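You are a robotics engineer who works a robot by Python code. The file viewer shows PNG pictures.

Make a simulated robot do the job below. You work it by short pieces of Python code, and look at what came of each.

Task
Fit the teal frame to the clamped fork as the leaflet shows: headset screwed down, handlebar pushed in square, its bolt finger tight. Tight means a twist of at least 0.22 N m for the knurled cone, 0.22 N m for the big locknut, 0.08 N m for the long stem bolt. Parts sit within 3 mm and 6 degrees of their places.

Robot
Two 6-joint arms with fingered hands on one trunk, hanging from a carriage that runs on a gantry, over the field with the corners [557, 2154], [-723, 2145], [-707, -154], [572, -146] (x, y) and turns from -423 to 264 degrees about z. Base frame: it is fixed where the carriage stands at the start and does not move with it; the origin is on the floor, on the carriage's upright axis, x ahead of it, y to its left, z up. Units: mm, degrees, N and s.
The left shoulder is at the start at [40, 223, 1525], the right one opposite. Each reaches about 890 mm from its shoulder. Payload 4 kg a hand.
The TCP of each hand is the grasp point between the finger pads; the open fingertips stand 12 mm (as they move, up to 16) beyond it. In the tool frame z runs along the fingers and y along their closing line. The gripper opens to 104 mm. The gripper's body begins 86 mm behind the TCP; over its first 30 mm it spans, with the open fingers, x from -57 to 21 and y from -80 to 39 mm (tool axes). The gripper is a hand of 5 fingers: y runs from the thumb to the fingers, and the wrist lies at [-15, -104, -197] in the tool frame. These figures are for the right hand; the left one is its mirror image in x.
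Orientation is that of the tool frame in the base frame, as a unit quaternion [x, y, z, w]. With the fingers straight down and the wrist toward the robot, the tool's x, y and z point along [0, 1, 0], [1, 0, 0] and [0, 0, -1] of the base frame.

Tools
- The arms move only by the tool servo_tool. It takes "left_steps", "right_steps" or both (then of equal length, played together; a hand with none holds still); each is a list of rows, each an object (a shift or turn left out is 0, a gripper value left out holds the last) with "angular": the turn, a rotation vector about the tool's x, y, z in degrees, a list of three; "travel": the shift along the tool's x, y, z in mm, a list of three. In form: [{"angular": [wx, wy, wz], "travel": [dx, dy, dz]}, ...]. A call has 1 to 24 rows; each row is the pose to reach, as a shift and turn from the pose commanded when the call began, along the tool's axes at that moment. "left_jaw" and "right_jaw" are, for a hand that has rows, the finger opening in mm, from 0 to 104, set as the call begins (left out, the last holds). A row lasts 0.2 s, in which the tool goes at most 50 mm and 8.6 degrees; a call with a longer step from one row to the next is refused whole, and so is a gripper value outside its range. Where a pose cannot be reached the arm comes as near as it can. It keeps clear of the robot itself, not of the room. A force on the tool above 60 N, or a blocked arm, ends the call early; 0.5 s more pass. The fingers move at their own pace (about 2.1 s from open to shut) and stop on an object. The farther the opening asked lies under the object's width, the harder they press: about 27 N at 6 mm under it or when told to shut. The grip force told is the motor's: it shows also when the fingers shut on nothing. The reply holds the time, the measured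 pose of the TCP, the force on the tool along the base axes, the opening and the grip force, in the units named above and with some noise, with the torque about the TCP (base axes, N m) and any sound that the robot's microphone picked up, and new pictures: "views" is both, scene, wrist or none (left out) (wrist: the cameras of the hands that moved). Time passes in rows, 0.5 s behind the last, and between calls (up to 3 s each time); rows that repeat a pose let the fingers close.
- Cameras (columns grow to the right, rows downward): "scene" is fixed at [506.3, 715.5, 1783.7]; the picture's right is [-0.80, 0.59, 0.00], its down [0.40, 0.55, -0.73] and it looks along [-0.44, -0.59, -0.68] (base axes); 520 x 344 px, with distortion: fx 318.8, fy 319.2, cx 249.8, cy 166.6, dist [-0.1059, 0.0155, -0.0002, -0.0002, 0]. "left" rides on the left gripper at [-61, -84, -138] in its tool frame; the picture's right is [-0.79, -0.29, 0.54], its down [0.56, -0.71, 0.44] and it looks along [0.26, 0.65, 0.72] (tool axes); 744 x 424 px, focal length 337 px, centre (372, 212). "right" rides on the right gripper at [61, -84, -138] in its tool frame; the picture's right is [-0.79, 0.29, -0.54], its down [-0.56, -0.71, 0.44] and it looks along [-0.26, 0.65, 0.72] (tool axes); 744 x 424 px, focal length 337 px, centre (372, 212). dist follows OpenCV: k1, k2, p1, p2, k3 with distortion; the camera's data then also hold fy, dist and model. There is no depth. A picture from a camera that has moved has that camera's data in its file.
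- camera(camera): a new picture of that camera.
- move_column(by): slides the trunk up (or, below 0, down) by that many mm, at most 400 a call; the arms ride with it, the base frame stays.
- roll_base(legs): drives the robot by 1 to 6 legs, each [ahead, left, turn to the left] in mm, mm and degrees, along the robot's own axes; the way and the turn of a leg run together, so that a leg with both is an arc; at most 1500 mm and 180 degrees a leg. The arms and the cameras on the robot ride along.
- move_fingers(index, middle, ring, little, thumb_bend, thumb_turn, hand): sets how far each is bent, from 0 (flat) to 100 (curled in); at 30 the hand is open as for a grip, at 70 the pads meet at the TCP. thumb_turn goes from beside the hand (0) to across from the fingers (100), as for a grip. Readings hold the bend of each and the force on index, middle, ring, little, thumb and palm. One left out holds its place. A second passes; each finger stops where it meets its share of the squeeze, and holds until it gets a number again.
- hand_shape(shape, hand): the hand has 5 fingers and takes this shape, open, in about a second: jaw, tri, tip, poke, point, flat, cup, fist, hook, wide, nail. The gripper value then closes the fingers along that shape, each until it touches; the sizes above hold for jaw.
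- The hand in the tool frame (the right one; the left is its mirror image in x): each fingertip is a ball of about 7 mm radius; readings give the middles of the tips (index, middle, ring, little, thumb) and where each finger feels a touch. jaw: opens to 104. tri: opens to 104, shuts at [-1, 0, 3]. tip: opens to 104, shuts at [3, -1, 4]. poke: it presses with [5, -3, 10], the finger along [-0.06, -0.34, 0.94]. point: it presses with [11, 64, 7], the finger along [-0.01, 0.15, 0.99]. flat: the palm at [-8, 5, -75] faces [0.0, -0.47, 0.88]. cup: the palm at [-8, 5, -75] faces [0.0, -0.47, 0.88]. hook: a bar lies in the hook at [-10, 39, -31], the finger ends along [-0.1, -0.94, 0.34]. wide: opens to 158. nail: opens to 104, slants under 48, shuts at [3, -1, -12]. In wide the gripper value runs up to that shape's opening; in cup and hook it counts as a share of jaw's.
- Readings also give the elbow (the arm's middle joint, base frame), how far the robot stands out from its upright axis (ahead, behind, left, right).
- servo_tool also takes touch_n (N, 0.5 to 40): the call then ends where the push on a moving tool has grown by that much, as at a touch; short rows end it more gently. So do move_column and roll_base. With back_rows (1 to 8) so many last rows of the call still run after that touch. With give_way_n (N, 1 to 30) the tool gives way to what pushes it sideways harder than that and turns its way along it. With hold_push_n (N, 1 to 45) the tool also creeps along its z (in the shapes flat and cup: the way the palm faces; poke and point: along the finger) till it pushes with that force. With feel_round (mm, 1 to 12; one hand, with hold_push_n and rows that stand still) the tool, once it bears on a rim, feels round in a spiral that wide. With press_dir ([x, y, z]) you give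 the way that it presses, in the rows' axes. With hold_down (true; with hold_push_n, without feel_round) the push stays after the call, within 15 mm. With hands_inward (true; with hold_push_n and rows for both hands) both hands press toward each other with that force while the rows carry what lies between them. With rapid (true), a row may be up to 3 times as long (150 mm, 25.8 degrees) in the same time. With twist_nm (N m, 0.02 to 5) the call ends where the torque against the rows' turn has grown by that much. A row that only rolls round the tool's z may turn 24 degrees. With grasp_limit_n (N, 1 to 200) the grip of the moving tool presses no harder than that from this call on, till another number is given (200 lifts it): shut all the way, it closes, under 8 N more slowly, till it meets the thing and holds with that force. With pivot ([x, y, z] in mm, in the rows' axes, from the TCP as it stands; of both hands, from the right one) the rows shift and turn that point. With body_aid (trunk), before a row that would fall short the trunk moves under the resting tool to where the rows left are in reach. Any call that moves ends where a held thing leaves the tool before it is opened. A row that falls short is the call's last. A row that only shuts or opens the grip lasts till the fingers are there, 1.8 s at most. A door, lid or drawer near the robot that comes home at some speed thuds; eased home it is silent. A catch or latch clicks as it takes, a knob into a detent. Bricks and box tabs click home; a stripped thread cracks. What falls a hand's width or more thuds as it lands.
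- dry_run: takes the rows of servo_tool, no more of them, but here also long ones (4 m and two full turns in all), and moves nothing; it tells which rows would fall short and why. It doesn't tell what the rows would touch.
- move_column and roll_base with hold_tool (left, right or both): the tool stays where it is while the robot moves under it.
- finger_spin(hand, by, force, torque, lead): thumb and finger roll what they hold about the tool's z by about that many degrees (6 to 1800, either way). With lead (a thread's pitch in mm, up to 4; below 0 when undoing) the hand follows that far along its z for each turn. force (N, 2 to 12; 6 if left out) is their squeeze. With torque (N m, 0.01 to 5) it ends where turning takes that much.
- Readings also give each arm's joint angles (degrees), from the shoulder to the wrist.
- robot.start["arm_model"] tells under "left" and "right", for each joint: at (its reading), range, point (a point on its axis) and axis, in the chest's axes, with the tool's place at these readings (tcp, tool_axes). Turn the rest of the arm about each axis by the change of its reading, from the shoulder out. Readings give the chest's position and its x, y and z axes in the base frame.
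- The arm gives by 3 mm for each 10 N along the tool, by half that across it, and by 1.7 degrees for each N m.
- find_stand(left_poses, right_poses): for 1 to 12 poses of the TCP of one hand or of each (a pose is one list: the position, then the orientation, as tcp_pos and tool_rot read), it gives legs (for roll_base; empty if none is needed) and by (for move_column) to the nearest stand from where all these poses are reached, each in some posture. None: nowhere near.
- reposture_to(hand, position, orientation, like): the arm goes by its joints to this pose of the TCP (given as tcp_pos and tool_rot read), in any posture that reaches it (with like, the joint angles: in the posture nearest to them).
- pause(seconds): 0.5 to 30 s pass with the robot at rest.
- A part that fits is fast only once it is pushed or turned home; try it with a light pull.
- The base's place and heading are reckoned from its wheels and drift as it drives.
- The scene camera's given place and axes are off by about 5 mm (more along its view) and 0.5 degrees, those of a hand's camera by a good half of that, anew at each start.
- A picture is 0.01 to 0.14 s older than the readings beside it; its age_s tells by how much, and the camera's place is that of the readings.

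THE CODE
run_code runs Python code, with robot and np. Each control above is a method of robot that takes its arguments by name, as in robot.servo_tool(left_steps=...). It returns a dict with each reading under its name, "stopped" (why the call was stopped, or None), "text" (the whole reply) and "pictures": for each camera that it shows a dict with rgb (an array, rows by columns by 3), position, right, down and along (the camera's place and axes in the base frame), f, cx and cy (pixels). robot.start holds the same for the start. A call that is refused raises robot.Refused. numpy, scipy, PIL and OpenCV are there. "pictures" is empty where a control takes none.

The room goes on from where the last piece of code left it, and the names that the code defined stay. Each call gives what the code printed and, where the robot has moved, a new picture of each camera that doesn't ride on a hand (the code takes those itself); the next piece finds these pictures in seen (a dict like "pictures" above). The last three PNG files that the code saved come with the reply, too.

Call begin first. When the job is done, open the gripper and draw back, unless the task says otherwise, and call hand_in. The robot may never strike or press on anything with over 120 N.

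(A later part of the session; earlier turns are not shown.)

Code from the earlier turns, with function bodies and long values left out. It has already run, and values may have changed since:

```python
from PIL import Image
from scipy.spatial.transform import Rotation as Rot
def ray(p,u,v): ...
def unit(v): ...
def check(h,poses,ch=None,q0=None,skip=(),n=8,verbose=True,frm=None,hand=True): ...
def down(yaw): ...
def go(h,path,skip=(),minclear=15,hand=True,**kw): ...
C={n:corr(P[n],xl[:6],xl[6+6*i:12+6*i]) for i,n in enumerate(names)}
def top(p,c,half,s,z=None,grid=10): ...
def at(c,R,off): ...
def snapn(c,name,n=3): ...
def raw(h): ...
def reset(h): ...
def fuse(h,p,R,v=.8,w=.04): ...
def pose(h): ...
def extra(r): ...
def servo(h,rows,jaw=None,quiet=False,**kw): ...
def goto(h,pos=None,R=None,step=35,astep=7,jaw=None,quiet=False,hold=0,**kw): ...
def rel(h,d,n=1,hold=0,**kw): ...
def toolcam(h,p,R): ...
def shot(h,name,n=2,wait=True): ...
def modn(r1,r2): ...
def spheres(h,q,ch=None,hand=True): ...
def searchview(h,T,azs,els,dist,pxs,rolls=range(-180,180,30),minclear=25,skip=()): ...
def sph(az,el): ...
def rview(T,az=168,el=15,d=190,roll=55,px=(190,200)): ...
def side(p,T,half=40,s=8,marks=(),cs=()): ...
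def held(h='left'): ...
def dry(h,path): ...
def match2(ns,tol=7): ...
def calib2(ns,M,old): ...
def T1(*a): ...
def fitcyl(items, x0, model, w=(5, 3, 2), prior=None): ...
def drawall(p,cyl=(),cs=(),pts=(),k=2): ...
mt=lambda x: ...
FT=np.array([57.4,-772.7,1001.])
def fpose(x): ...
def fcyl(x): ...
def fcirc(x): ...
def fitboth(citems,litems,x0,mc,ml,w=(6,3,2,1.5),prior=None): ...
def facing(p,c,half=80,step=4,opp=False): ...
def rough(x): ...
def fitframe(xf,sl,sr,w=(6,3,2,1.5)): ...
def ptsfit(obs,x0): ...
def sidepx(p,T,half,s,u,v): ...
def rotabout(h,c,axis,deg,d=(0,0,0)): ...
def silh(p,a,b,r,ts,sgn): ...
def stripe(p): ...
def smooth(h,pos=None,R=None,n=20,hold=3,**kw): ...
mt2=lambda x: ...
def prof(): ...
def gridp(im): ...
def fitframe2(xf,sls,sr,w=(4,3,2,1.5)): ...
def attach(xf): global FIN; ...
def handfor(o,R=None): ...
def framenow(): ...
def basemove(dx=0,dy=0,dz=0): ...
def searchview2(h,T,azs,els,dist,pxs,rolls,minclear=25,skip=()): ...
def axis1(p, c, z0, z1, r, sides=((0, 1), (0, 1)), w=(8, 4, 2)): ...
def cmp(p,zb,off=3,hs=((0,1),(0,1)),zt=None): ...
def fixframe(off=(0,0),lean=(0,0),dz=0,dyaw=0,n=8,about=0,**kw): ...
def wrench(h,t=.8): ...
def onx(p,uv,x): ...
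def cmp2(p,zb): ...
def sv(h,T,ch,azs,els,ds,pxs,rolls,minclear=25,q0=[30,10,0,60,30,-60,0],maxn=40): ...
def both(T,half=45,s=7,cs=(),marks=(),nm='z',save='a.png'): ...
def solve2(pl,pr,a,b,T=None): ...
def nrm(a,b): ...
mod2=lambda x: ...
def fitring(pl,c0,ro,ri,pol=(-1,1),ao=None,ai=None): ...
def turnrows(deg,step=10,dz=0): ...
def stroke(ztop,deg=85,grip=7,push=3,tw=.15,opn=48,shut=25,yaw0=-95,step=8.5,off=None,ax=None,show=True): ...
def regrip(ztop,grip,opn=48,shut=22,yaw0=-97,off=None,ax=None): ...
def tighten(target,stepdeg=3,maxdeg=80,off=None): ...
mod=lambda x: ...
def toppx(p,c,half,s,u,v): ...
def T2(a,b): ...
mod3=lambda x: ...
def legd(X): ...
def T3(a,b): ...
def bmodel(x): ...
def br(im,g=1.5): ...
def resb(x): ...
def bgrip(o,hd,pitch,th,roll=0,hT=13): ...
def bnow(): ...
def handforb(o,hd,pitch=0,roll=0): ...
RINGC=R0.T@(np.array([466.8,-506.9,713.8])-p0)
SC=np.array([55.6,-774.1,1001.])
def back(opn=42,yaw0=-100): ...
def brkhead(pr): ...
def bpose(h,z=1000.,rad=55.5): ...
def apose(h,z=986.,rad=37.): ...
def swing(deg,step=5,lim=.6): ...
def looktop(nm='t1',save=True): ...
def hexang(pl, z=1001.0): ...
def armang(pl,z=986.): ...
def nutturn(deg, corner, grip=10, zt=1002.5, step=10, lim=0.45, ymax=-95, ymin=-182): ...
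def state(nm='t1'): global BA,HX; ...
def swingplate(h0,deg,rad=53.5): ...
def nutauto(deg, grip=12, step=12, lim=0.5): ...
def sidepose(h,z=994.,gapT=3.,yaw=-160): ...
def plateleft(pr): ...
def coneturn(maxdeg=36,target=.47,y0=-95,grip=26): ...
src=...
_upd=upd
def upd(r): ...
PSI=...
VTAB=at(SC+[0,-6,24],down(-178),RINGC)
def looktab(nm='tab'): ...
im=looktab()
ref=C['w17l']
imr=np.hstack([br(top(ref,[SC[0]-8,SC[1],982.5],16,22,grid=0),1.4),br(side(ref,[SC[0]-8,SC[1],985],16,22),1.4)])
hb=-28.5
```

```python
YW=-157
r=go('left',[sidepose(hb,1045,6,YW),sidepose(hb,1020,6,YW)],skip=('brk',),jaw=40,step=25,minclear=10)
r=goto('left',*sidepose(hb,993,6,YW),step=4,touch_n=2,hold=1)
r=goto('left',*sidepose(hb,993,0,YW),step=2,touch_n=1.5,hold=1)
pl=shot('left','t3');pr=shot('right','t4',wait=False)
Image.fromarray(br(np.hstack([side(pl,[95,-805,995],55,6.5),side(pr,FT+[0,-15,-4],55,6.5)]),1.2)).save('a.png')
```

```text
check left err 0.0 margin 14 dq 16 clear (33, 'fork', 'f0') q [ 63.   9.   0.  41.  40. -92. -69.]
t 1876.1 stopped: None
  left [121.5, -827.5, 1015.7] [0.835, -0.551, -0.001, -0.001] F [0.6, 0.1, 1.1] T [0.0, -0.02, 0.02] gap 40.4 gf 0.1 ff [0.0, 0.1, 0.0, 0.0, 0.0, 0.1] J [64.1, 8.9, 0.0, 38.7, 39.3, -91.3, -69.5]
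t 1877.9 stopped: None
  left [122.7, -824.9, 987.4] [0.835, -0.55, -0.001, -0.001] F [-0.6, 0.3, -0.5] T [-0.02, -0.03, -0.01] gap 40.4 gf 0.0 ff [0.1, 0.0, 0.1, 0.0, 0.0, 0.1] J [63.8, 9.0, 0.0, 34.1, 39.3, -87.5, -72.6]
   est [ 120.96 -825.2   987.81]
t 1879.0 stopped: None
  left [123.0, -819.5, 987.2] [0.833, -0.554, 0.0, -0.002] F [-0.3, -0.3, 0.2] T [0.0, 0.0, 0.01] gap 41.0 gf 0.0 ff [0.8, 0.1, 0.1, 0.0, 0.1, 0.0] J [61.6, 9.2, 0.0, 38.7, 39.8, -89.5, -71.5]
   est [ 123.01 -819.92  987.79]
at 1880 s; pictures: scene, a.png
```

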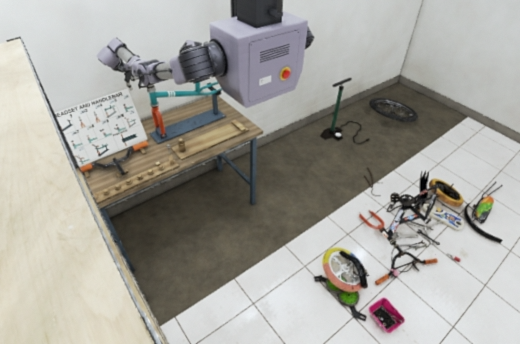

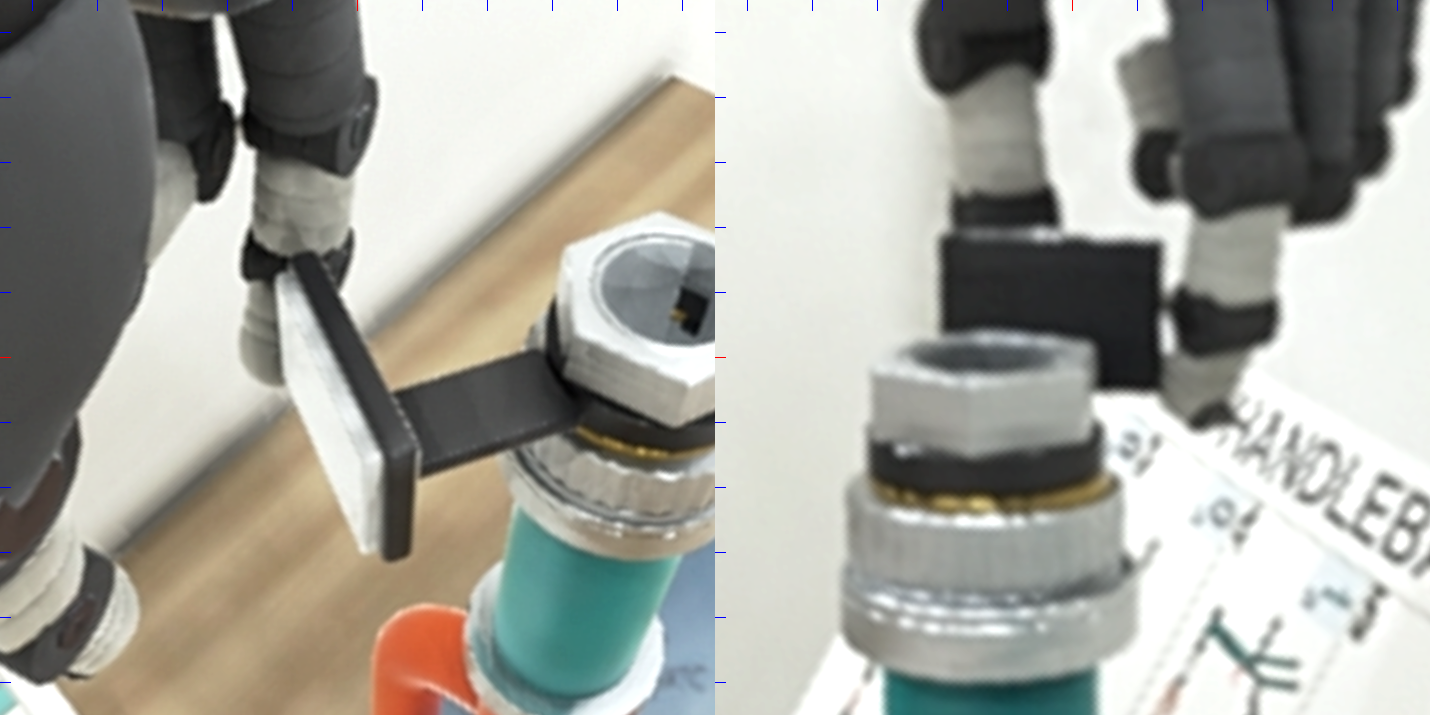

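```python
def plateh(pr):
    # heading of the bracket from the plate's +y edge in the right camera
    im=side(pr,FT+[0,0,-4],45,10).astype(float).mean(2);row=im[290:340].mean(0)
    dk=np.convolve(row<70,np.ones(60),'valid')>=59
    i=int(np.argmax(dk));j=i
    while row[j]<110: j-=1
    u=j+(row[j]-110)/(row[j]-row[j+1]);uv=sidepx(pr,FT+[0,0,-4],45,10,u,315);o,d=ray(pr,*uv)
    f=lambda h:np.cross(unit([d[0],d[1],0]),RSC+Rot.from_euler('z',h,degrees=True).apply([53.6,19.7,0])-o)[2]
    from scipy.optimize import brentq
    return round(brentq(f,-60,30),1)
RSC=np.array([57.4,-773.4,1001.])
print([plateh(C[k]) for k in ('y8r','n6r','n9r','t4')])
r=goto('left',*sidepose(hb,997,1,YW),step=2,hold=1,quiet=True)
h=hb
for i in range(12):
    h+=2;r=goto('left',*sidepose(h,997,0,YW),step=1,hold=1,quiet=True);F,T=wrench('left',.5);p0,R0=pose('left')
    pr=shot('right','t4',n=2,wait=False)
    print(round(h,1),'F',F,'tz',round(T[2]+np.cross((p0-SC)/1000,F)[2],2),'plate',plateh(pr))
    if np.linalg.norm(F)>16 or r['stopped']: break
pl=shot('left','t3')
Image.fromarray(br(np.hstack([side(pl,[95,-795,995],55,6.5),side(pr,FT+[0,-5,-4],55,6.5)]),1.2)).save('a.png')
```

```text
[2.0, -14.7, 22.1, -27.8]
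-26.5 F [-0.84 -2.42  0.39] tz -0.14 plate -27.2
-24.5 F [-1.75 -4.42  0.36] tz -0.26 plate -26.1
-22.5 F [ 0.09 -2.5   0.04] tz -0.11 plate -26.1
-20.5 F [-0.16 -4.8   0.02] tz -0.21 plate -25.2
-18.5 F [-1.52 -6.34 -0.79] tz -0.35 plate -24.4
-16.5 F [-1.98 -7.65 -0.67] tz -0.46 plate -23.0
-14.5 F [ 0.64 -8.78 -2.42] tz -0.36 plate -22.3
-12.5 F [  0.29 -11.07  -1.1 ] tz -0.48 plate -20.9
-10.5 F [ -1.16 -13.39  -2.  ] tz -0.62 plate -19.6
-8.5 F [ -1.4  -12.02  -0.1 ] tz -0.61 plate -18.0
-6.5 F [ -0.24 -13.32  -1.82] tz -0.67 plate -16.2
-4.5 F [ 0.74 -1.64 -0.03] tz -0.07 plate -4.9
at 1901 s; pictures: scene, a.png
```

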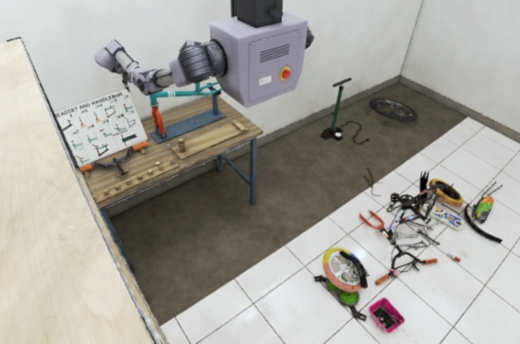

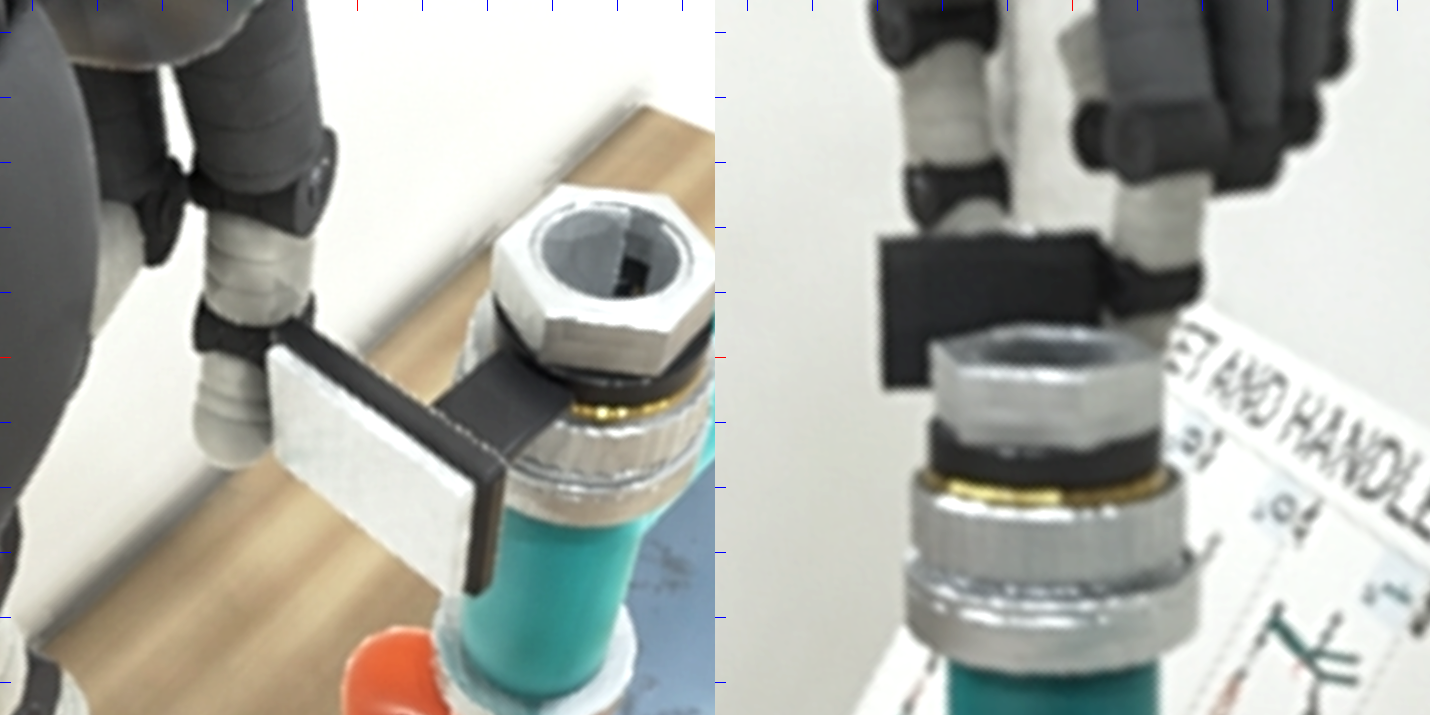

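```python
r=goto('left',*sidepose(h,997,7,YW),step=2,hold=1,quiet=True)
r=rel('left',[0,0,50],n=5,quiet=True)
state();print(plateh(C['t1r']))
ia=np.array(Image.open('a.png'))
im=looktab()
Image.fromarray(im).save('b.png')
Image.fromarray(br(np.hstack([side(C[k],FT+[0,0,-12],28,13) for k in ('n10r','t1r')]),1.2)).save('c.png')
```

```text
hex [  56.7  -774.12   -2.  ] arm [np.float64(-3.5), np.float64(-4.0), np.float64(-3.5)]
-5.1
at 1911 s; pictures: scene, a.png, b.png, c.png
```

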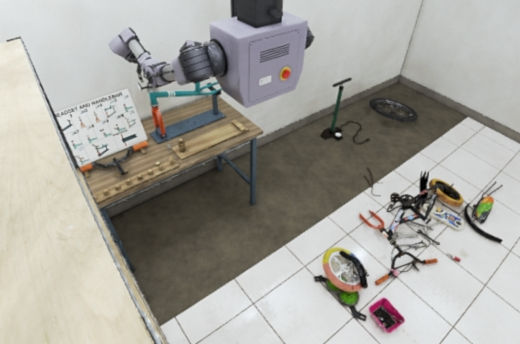

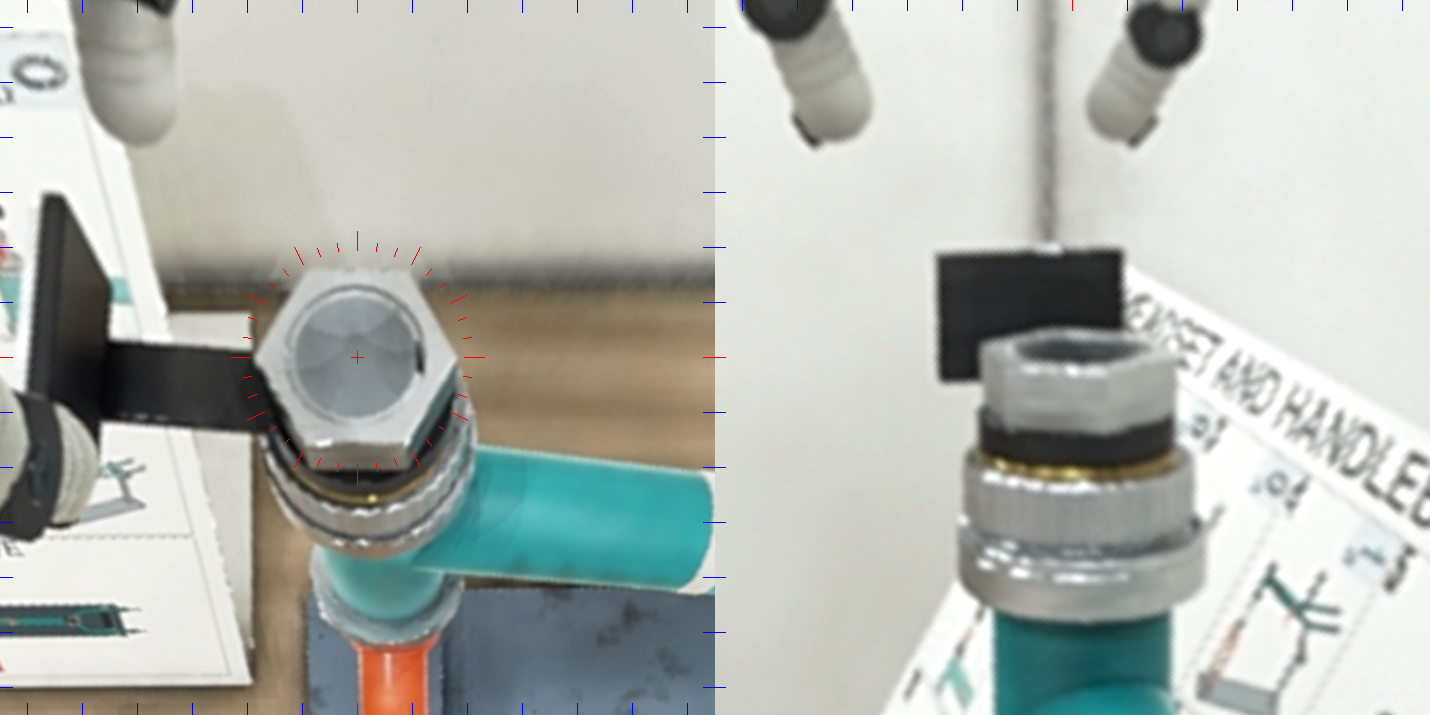

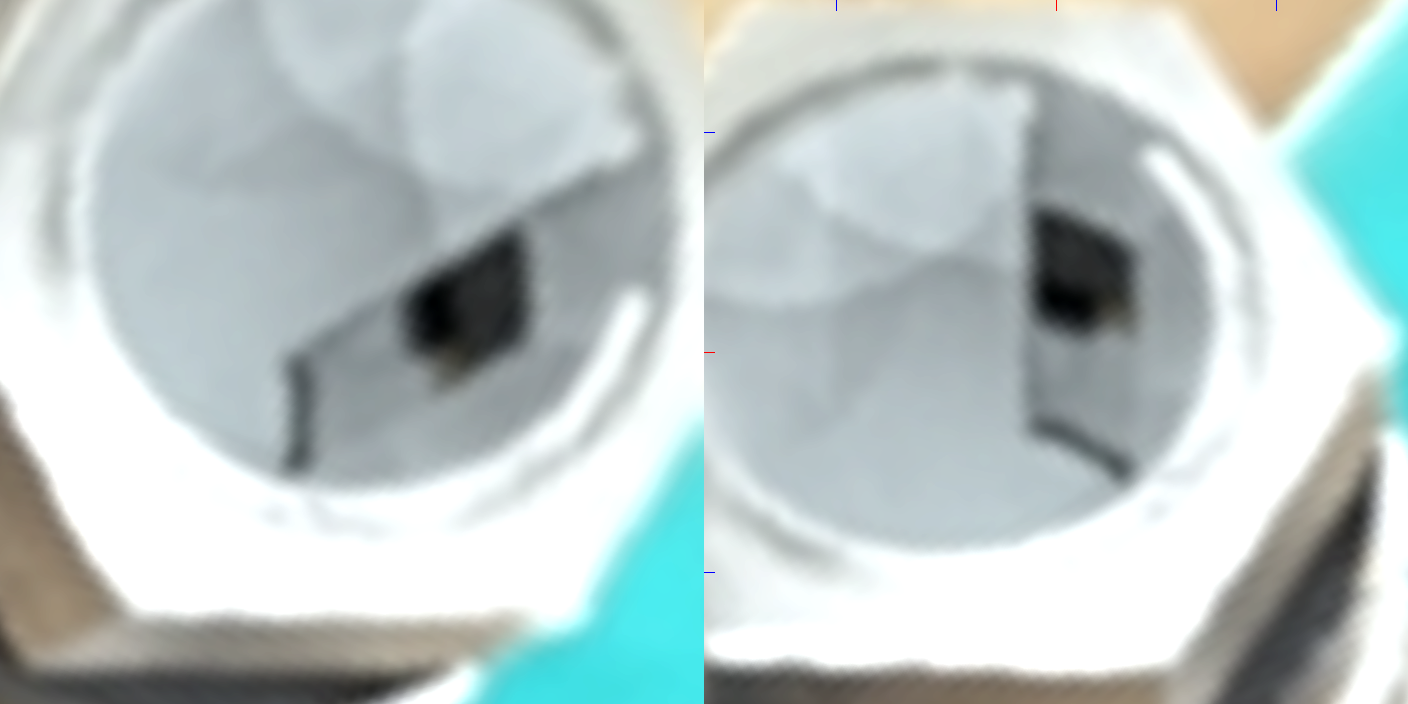

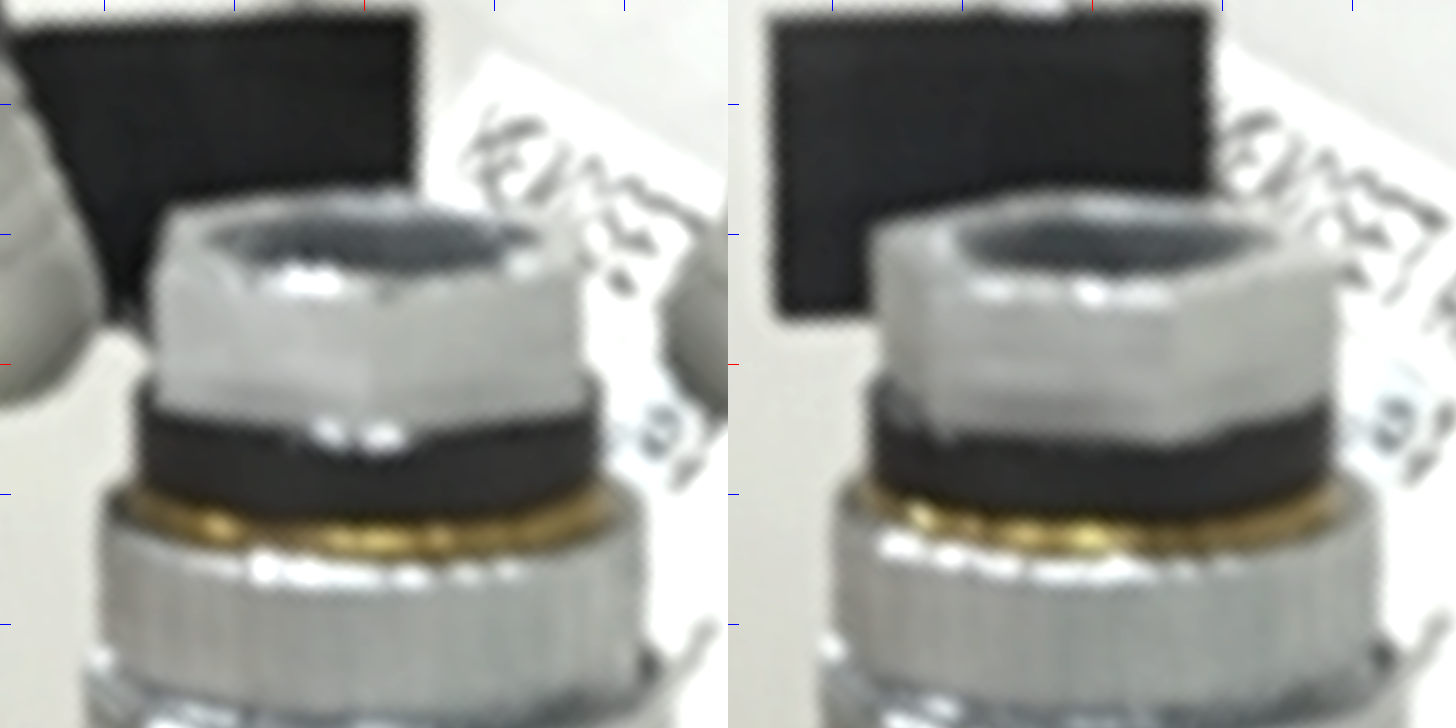

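```python
def pushccw(h0,h1,step=1.5,fmax=12,YW=-157):
    r=goto('left',*at(SC+[0,0,45],down(YW),RINGC),step=25,quiet=True,jaw=40)
    r=go('left',[sidepose(h0,1045,6,YW),sidepose(h0,1020,6,YW)],skip=('brk',),jaw=40,step=25,minclear=10)
    r=goto('left',*sidepose(h0,996,6,YW),step=4,touch_n=2,hold=1,quiet=True)
    if r['stopped']: return
    r=goto('left',*sidepose(h0,996,1,YW),step=2,hold=1,quiet=True);h=h0-1
    for i in range(30):
        h+=step;r=goto('left',*sidepose(h,996,0,YW),step=1,hold=1,quiet=True);F,T=wrench('left',.5);p0,R0=pose('left')
        pr=shot('right','t4',n=2,wait=False);ph=plateh(pr)
        print(round(h,1),'F',F,'tz',round(T[2]+np.cross((p0-SC)/1000,F)[2],2),'plate',ph)
        if np.linalg.norm(F)>fmax or r['stopped'] or ph-.13*abs(F[1])>=h1: break
    r=goto('left',*sidepose(h,996,16,YW),step=2,hold=1,quiet=True)
    r=rel('left',[0,0,50],n=5,quiet=True)
pushccw(-4.5,4.5);state();print(plateh(C['t1r']))
```

```text
check left err 0.0 margin 13 dq 12 clear (31, 'fork', 'f0') q [ 58.  12.   0.  50.  42. -96. -67.]
t 1913.8 stopped: None
  left [138.3, -807.4, 1015.4] [0.835, -0.55, 0.0, 0.0] F [0.3, 0.2, 0.3] T [-0.01, 0.02, 0.0] gap 40.6 gf 0.0 ff [0.0, 0.1, 0.1, 0.0, 0.0, 0.0] J [57.9, 11.5, 0.0, 50.6, 42.2, -96.2, -66.5]
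-4.0 F [-0.39  0.02 -0.12] tz 0.03 plate -5.1
-2.5 F [-0.15 -0.77 -0.09] tz -0.07 plate -4.8
-1.0 F [ 0.3  -0.72  0.08] tz -0.02 plate -3.1
0.5 F [ 0.34 -1.15  0.19] tz -0.06 plate -0.4
2.0 F [-0.01 -0.39 -0.18] tz -0.0 plate 0.4
3.5 F [ 0.53 -0.84 -0.09] tz -0.07 plate 2.2
5.0 F [ 0.48 -0.45 -0.04] tz 0.04 plate 4.1
6.5 F [-0.12 -0.61  0.49] tz -0.04 plate 4.3
8.0 F [ 0.13 -1.01  0.7 ] tz -0.08 plate 7.2
hex [  55.78 -773.57    9.53] arm [np.float64(8.5), np.float64(8.0), np.float64(8.0)]
7.0
at 1934 s; pictures: scene, a.png
```

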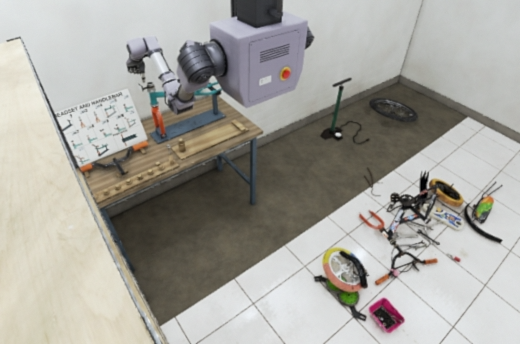

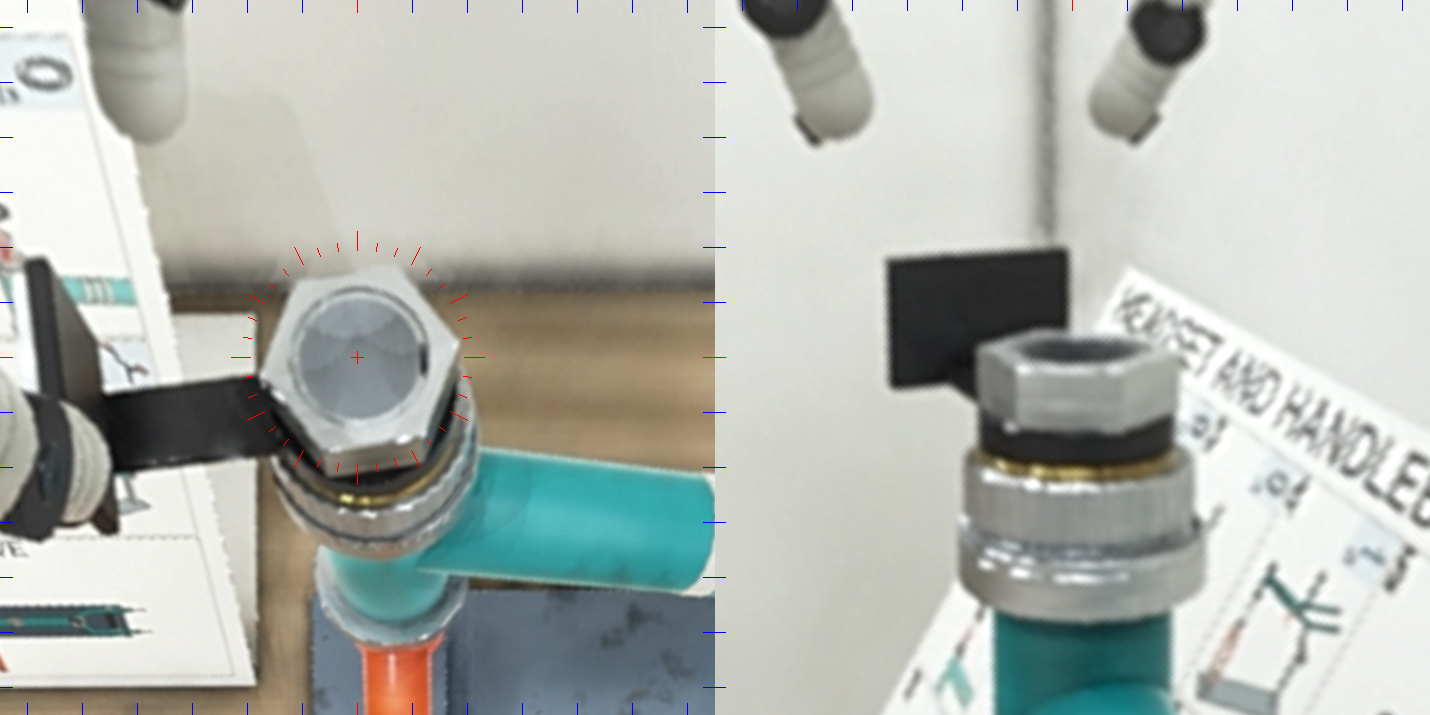

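```python
import inspect
import dis
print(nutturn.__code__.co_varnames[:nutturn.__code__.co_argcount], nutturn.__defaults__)
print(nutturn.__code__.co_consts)
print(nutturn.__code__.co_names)
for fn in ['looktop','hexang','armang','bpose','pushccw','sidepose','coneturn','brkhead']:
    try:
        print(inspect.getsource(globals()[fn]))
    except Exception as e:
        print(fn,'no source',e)
state();print(plateh(C['t1r']))
```

```text
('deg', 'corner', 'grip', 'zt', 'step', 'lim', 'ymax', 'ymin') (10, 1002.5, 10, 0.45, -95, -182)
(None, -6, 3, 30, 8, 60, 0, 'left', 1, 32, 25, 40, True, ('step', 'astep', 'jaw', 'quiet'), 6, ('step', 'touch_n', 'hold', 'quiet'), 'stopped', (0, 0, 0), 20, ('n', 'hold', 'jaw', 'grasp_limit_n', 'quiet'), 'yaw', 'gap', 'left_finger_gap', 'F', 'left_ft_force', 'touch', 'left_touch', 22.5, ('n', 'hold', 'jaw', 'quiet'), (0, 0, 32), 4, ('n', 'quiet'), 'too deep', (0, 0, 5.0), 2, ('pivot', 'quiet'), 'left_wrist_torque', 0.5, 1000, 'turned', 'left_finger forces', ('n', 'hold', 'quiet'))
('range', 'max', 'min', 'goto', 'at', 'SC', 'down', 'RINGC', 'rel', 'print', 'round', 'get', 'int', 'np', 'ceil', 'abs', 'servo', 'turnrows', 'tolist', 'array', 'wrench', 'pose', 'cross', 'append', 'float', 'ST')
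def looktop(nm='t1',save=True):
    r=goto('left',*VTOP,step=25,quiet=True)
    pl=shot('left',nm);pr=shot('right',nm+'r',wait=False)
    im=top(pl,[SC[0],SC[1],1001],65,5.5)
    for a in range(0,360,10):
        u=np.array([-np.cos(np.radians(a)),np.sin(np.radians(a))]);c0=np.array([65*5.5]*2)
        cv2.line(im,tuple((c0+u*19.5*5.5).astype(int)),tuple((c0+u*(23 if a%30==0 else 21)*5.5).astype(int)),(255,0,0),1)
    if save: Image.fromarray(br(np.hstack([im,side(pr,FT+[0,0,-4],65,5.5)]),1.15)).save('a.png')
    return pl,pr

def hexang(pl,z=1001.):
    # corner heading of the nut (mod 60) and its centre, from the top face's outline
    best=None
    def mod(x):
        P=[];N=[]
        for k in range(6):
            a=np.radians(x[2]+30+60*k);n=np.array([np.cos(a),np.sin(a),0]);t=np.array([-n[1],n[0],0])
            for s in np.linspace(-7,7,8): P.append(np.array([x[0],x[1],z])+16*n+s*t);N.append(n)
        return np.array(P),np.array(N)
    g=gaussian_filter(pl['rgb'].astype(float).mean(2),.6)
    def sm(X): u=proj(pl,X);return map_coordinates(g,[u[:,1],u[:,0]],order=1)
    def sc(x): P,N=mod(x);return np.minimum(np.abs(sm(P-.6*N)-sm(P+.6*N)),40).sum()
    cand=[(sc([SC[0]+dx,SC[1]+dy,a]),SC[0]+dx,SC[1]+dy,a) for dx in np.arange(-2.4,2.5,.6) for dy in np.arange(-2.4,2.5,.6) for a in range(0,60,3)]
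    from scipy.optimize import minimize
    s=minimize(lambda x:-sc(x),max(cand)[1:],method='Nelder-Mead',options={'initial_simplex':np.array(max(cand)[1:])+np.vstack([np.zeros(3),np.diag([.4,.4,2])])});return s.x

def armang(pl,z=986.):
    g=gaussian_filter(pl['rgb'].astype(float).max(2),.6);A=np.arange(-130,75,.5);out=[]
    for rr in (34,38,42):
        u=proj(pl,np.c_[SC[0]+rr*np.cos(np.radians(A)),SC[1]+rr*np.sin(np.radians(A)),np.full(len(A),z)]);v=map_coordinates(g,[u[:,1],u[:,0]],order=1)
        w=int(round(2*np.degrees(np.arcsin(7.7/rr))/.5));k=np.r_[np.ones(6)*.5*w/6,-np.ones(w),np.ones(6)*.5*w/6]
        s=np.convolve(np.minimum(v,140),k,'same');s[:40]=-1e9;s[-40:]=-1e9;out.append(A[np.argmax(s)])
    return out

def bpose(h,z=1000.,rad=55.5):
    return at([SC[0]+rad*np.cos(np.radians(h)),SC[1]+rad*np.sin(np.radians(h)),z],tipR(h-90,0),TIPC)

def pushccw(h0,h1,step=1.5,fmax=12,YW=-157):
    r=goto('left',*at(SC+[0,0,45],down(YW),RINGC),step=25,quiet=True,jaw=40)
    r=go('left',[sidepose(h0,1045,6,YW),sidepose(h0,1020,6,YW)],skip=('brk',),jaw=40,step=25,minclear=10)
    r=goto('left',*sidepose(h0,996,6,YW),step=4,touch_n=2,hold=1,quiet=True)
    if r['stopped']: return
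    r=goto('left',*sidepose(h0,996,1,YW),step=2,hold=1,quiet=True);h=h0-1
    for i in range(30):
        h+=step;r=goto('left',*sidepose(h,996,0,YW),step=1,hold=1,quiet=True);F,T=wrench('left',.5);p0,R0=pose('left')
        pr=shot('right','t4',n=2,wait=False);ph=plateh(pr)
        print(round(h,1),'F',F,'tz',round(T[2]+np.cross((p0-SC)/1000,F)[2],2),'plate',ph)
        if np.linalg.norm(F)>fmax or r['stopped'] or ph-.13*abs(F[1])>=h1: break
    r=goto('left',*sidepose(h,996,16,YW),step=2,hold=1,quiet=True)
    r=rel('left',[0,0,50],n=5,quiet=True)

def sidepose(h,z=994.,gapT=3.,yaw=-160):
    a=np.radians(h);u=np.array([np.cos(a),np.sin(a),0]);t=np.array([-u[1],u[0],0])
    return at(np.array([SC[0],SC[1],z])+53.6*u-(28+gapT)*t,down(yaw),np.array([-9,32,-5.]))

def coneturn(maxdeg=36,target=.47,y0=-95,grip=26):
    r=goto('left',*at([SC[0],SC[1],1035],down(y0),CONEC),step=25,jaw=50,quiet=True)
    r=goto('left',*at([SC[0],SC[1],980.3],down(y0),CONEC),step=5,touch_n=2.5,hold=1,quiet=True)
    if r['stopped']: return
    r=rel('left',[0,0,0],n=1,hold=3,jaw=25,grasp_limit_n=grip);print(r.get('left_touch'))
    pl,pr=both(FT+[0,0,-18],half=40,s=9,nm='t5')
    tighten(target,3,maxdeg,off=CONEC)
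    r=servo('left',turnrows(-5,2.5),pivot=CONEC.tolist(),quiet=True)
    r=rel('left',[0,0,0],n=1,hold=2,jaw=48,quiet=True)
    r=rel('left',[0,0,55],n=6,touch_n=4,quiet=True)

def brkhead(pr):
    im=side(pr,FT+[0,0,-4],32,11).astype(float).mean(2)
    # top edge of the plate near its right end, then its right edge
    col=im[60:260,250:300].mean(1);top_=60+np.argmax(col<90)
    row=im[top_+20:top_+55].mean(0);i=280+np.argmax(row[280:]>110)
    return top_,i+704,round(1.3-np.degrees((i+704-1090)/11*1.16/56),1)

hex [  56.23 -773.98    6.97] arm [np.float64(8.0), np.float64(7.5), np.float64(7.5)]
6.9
at 1935 s; pictures: scene, a.png
```

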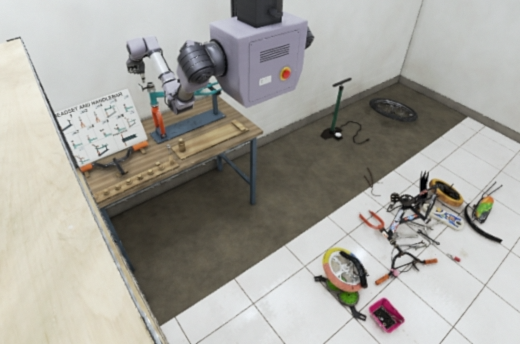

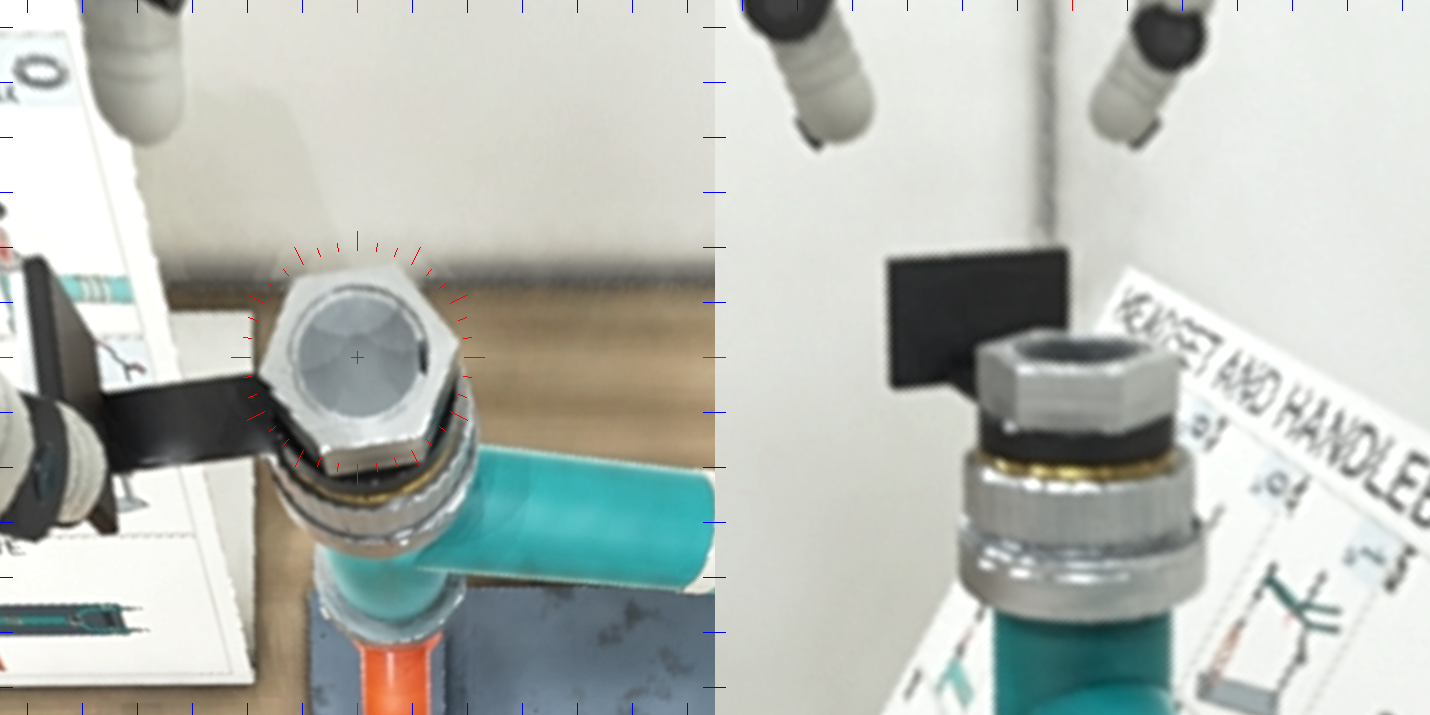

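```python
HX[2]=8.5
nutauto(14,grip=14,step=4,lim=.45);print(plateh(C['t1r']))
```

```text
yaw -134 gap 27.3 F [-0.6, 1.4, 0.9] touch [[-6.1, 15.1, 4.1], None, None, None, [-0.6, -15.8, 3.0]]
turned 14 [0.12, 0.17, 0.25, 0.29] F [0.15 0.44 0.18] [14.1, 0.0, 0.0, 0.0, 13.9, 0.0]
hex [  56.65 -773.59    5.96] arm [np.float64(7.5), np.float64(7.0), np.float64(7.0)]
   nut moved 3 4.0
5.4
at 1951 s; pictures: scene, a.png
```

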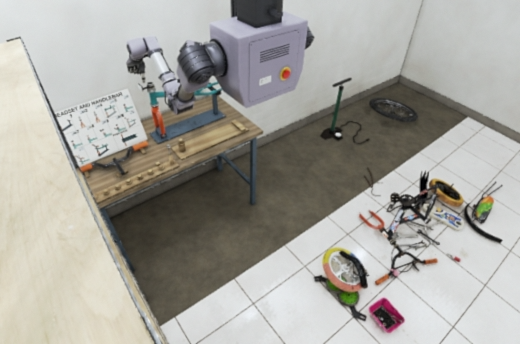

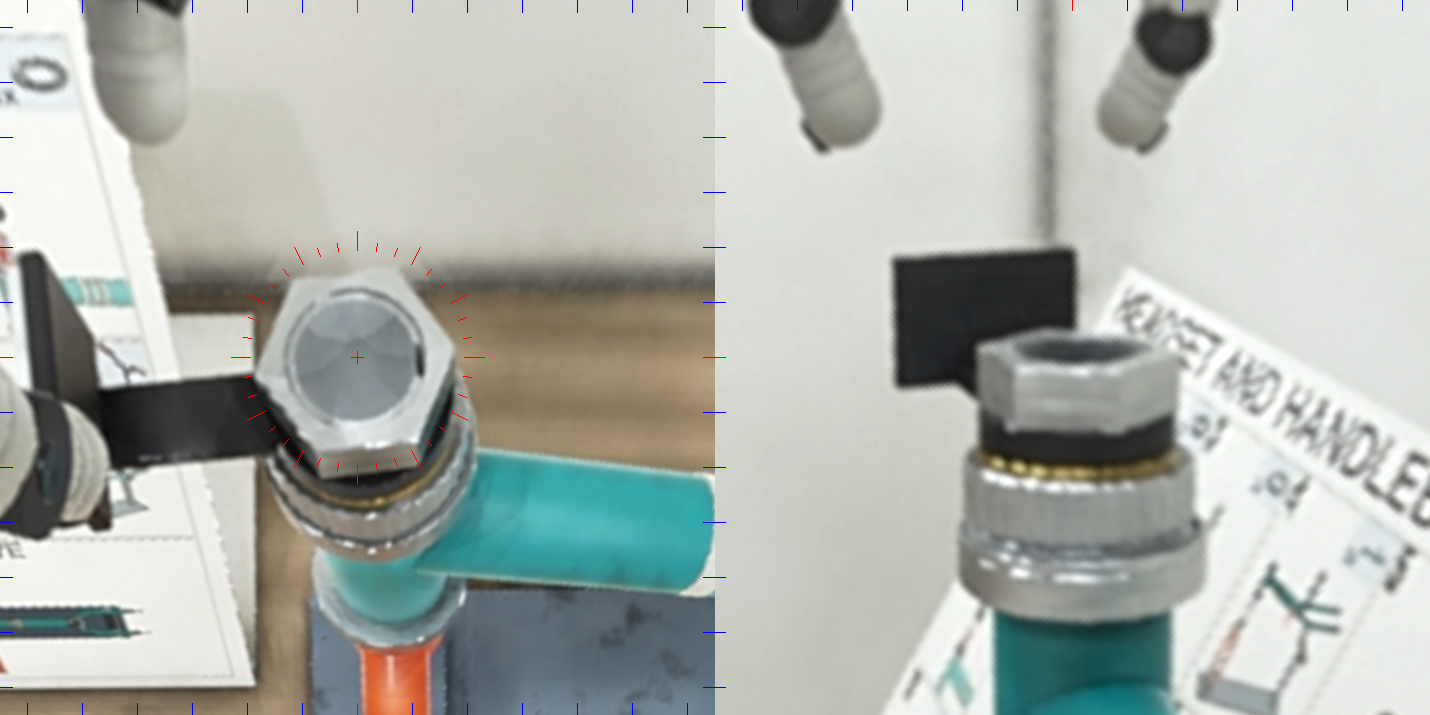

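```python
nutauto(32,grip=16,step=4,lim=.47);print(plateh(C['t1r']))
```

```text
yaw -136 gap 27.5 F [-0.3, 2.5, 0.3] touch [[-6.7, 13.8, 4.0], None, None, None, [0.1, -16.1, 3.4]]
turned 28 [0.16, 0.25, 0.35, 0.4, 0.41, 0.46, 0.49] F [1.33 2.43 0.29] [17.2, 0.0, 0.1, 0.0, 19.2, 0.0]
hex [  55.94 -773.59   59.06] arm [np.float64(2.0), np.float64(2.0), np.float64(2.0)]
   nut moved 7 -0.7
0.3
at 1972 s; pictures: scene, a.png
```

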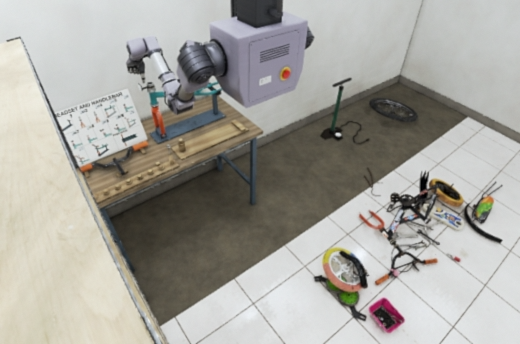

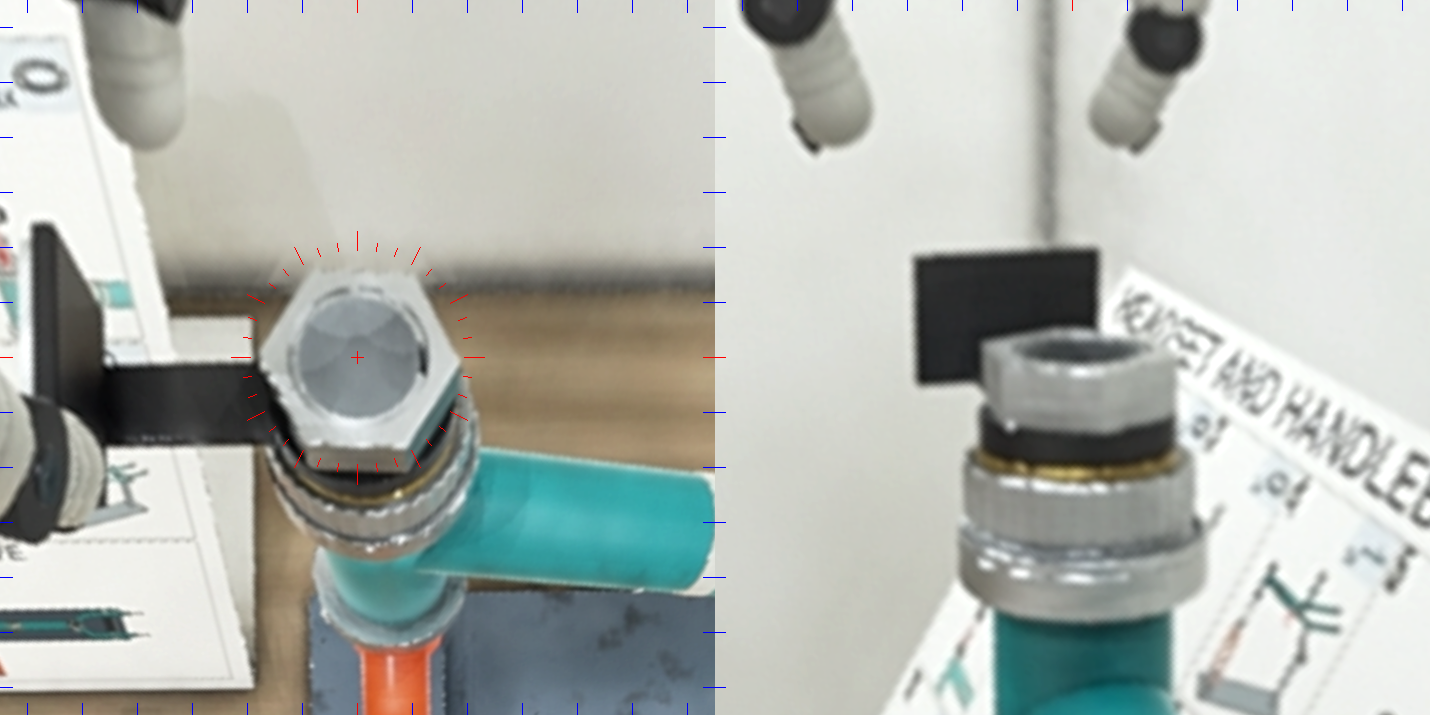

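```python
im=looktab();Image.fromarray(im).save('a.png')
```

```text
at 1976 s; pictures: scene, a.png
```

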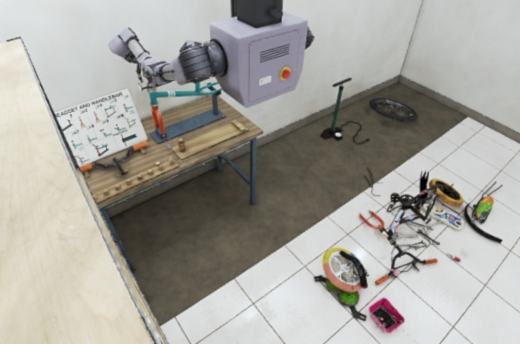

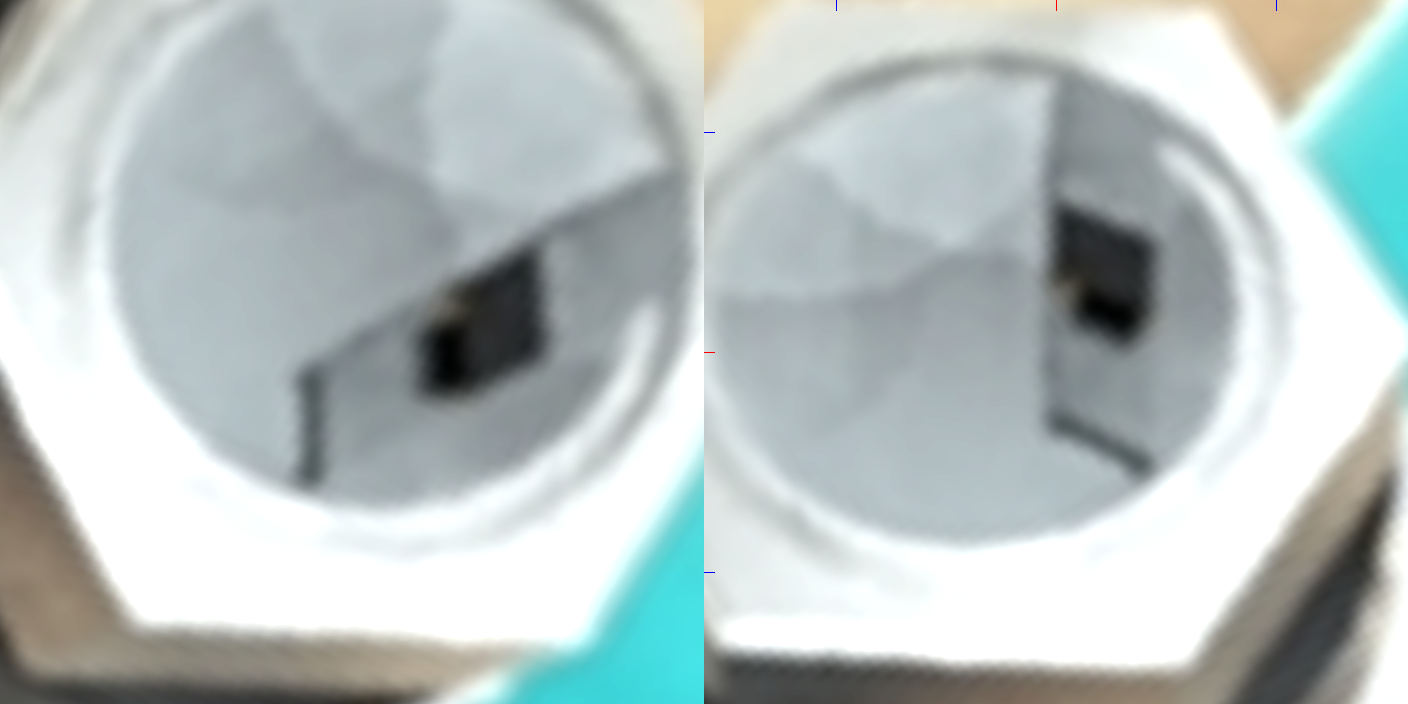

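```python
r=goto('left',*at(SC+[0,0,42],down(-150),RINGC),step=25,quiet=True,jaw=40)
state();print(plateh(C['t1r']))
nutauto(-12,grip=14,step=2,lim=.23);print(plateh(C['t1r']))
```

```text
hex [  57.05 -773.55   58.16] arm [np.float64(2.0), np.float64(1.5), np.float64(2.0)]
0.3
yaw -144 gap 28.2 F [-1.5, -0.4, 0.2] touch [[-7.6, 15.5, 4.8], None, None, None, [0.2, -16.9, 1.9]]
turned -12 [-0.0, -0.05, -0.09, -0.17, -0.22, -0.25] F [-0.13  0.06 -0.83] [14.7, 0.0, 0.1, 0.1, 13.9, 0.0]
hex [  56.89 -773.69   -1.28] arm [np.float64(3.0), np.float64(3.5), np.float64(3.5)]
   nut moved -1 1.0
1.9
at 1998 s; pictures: scene, a.png
```

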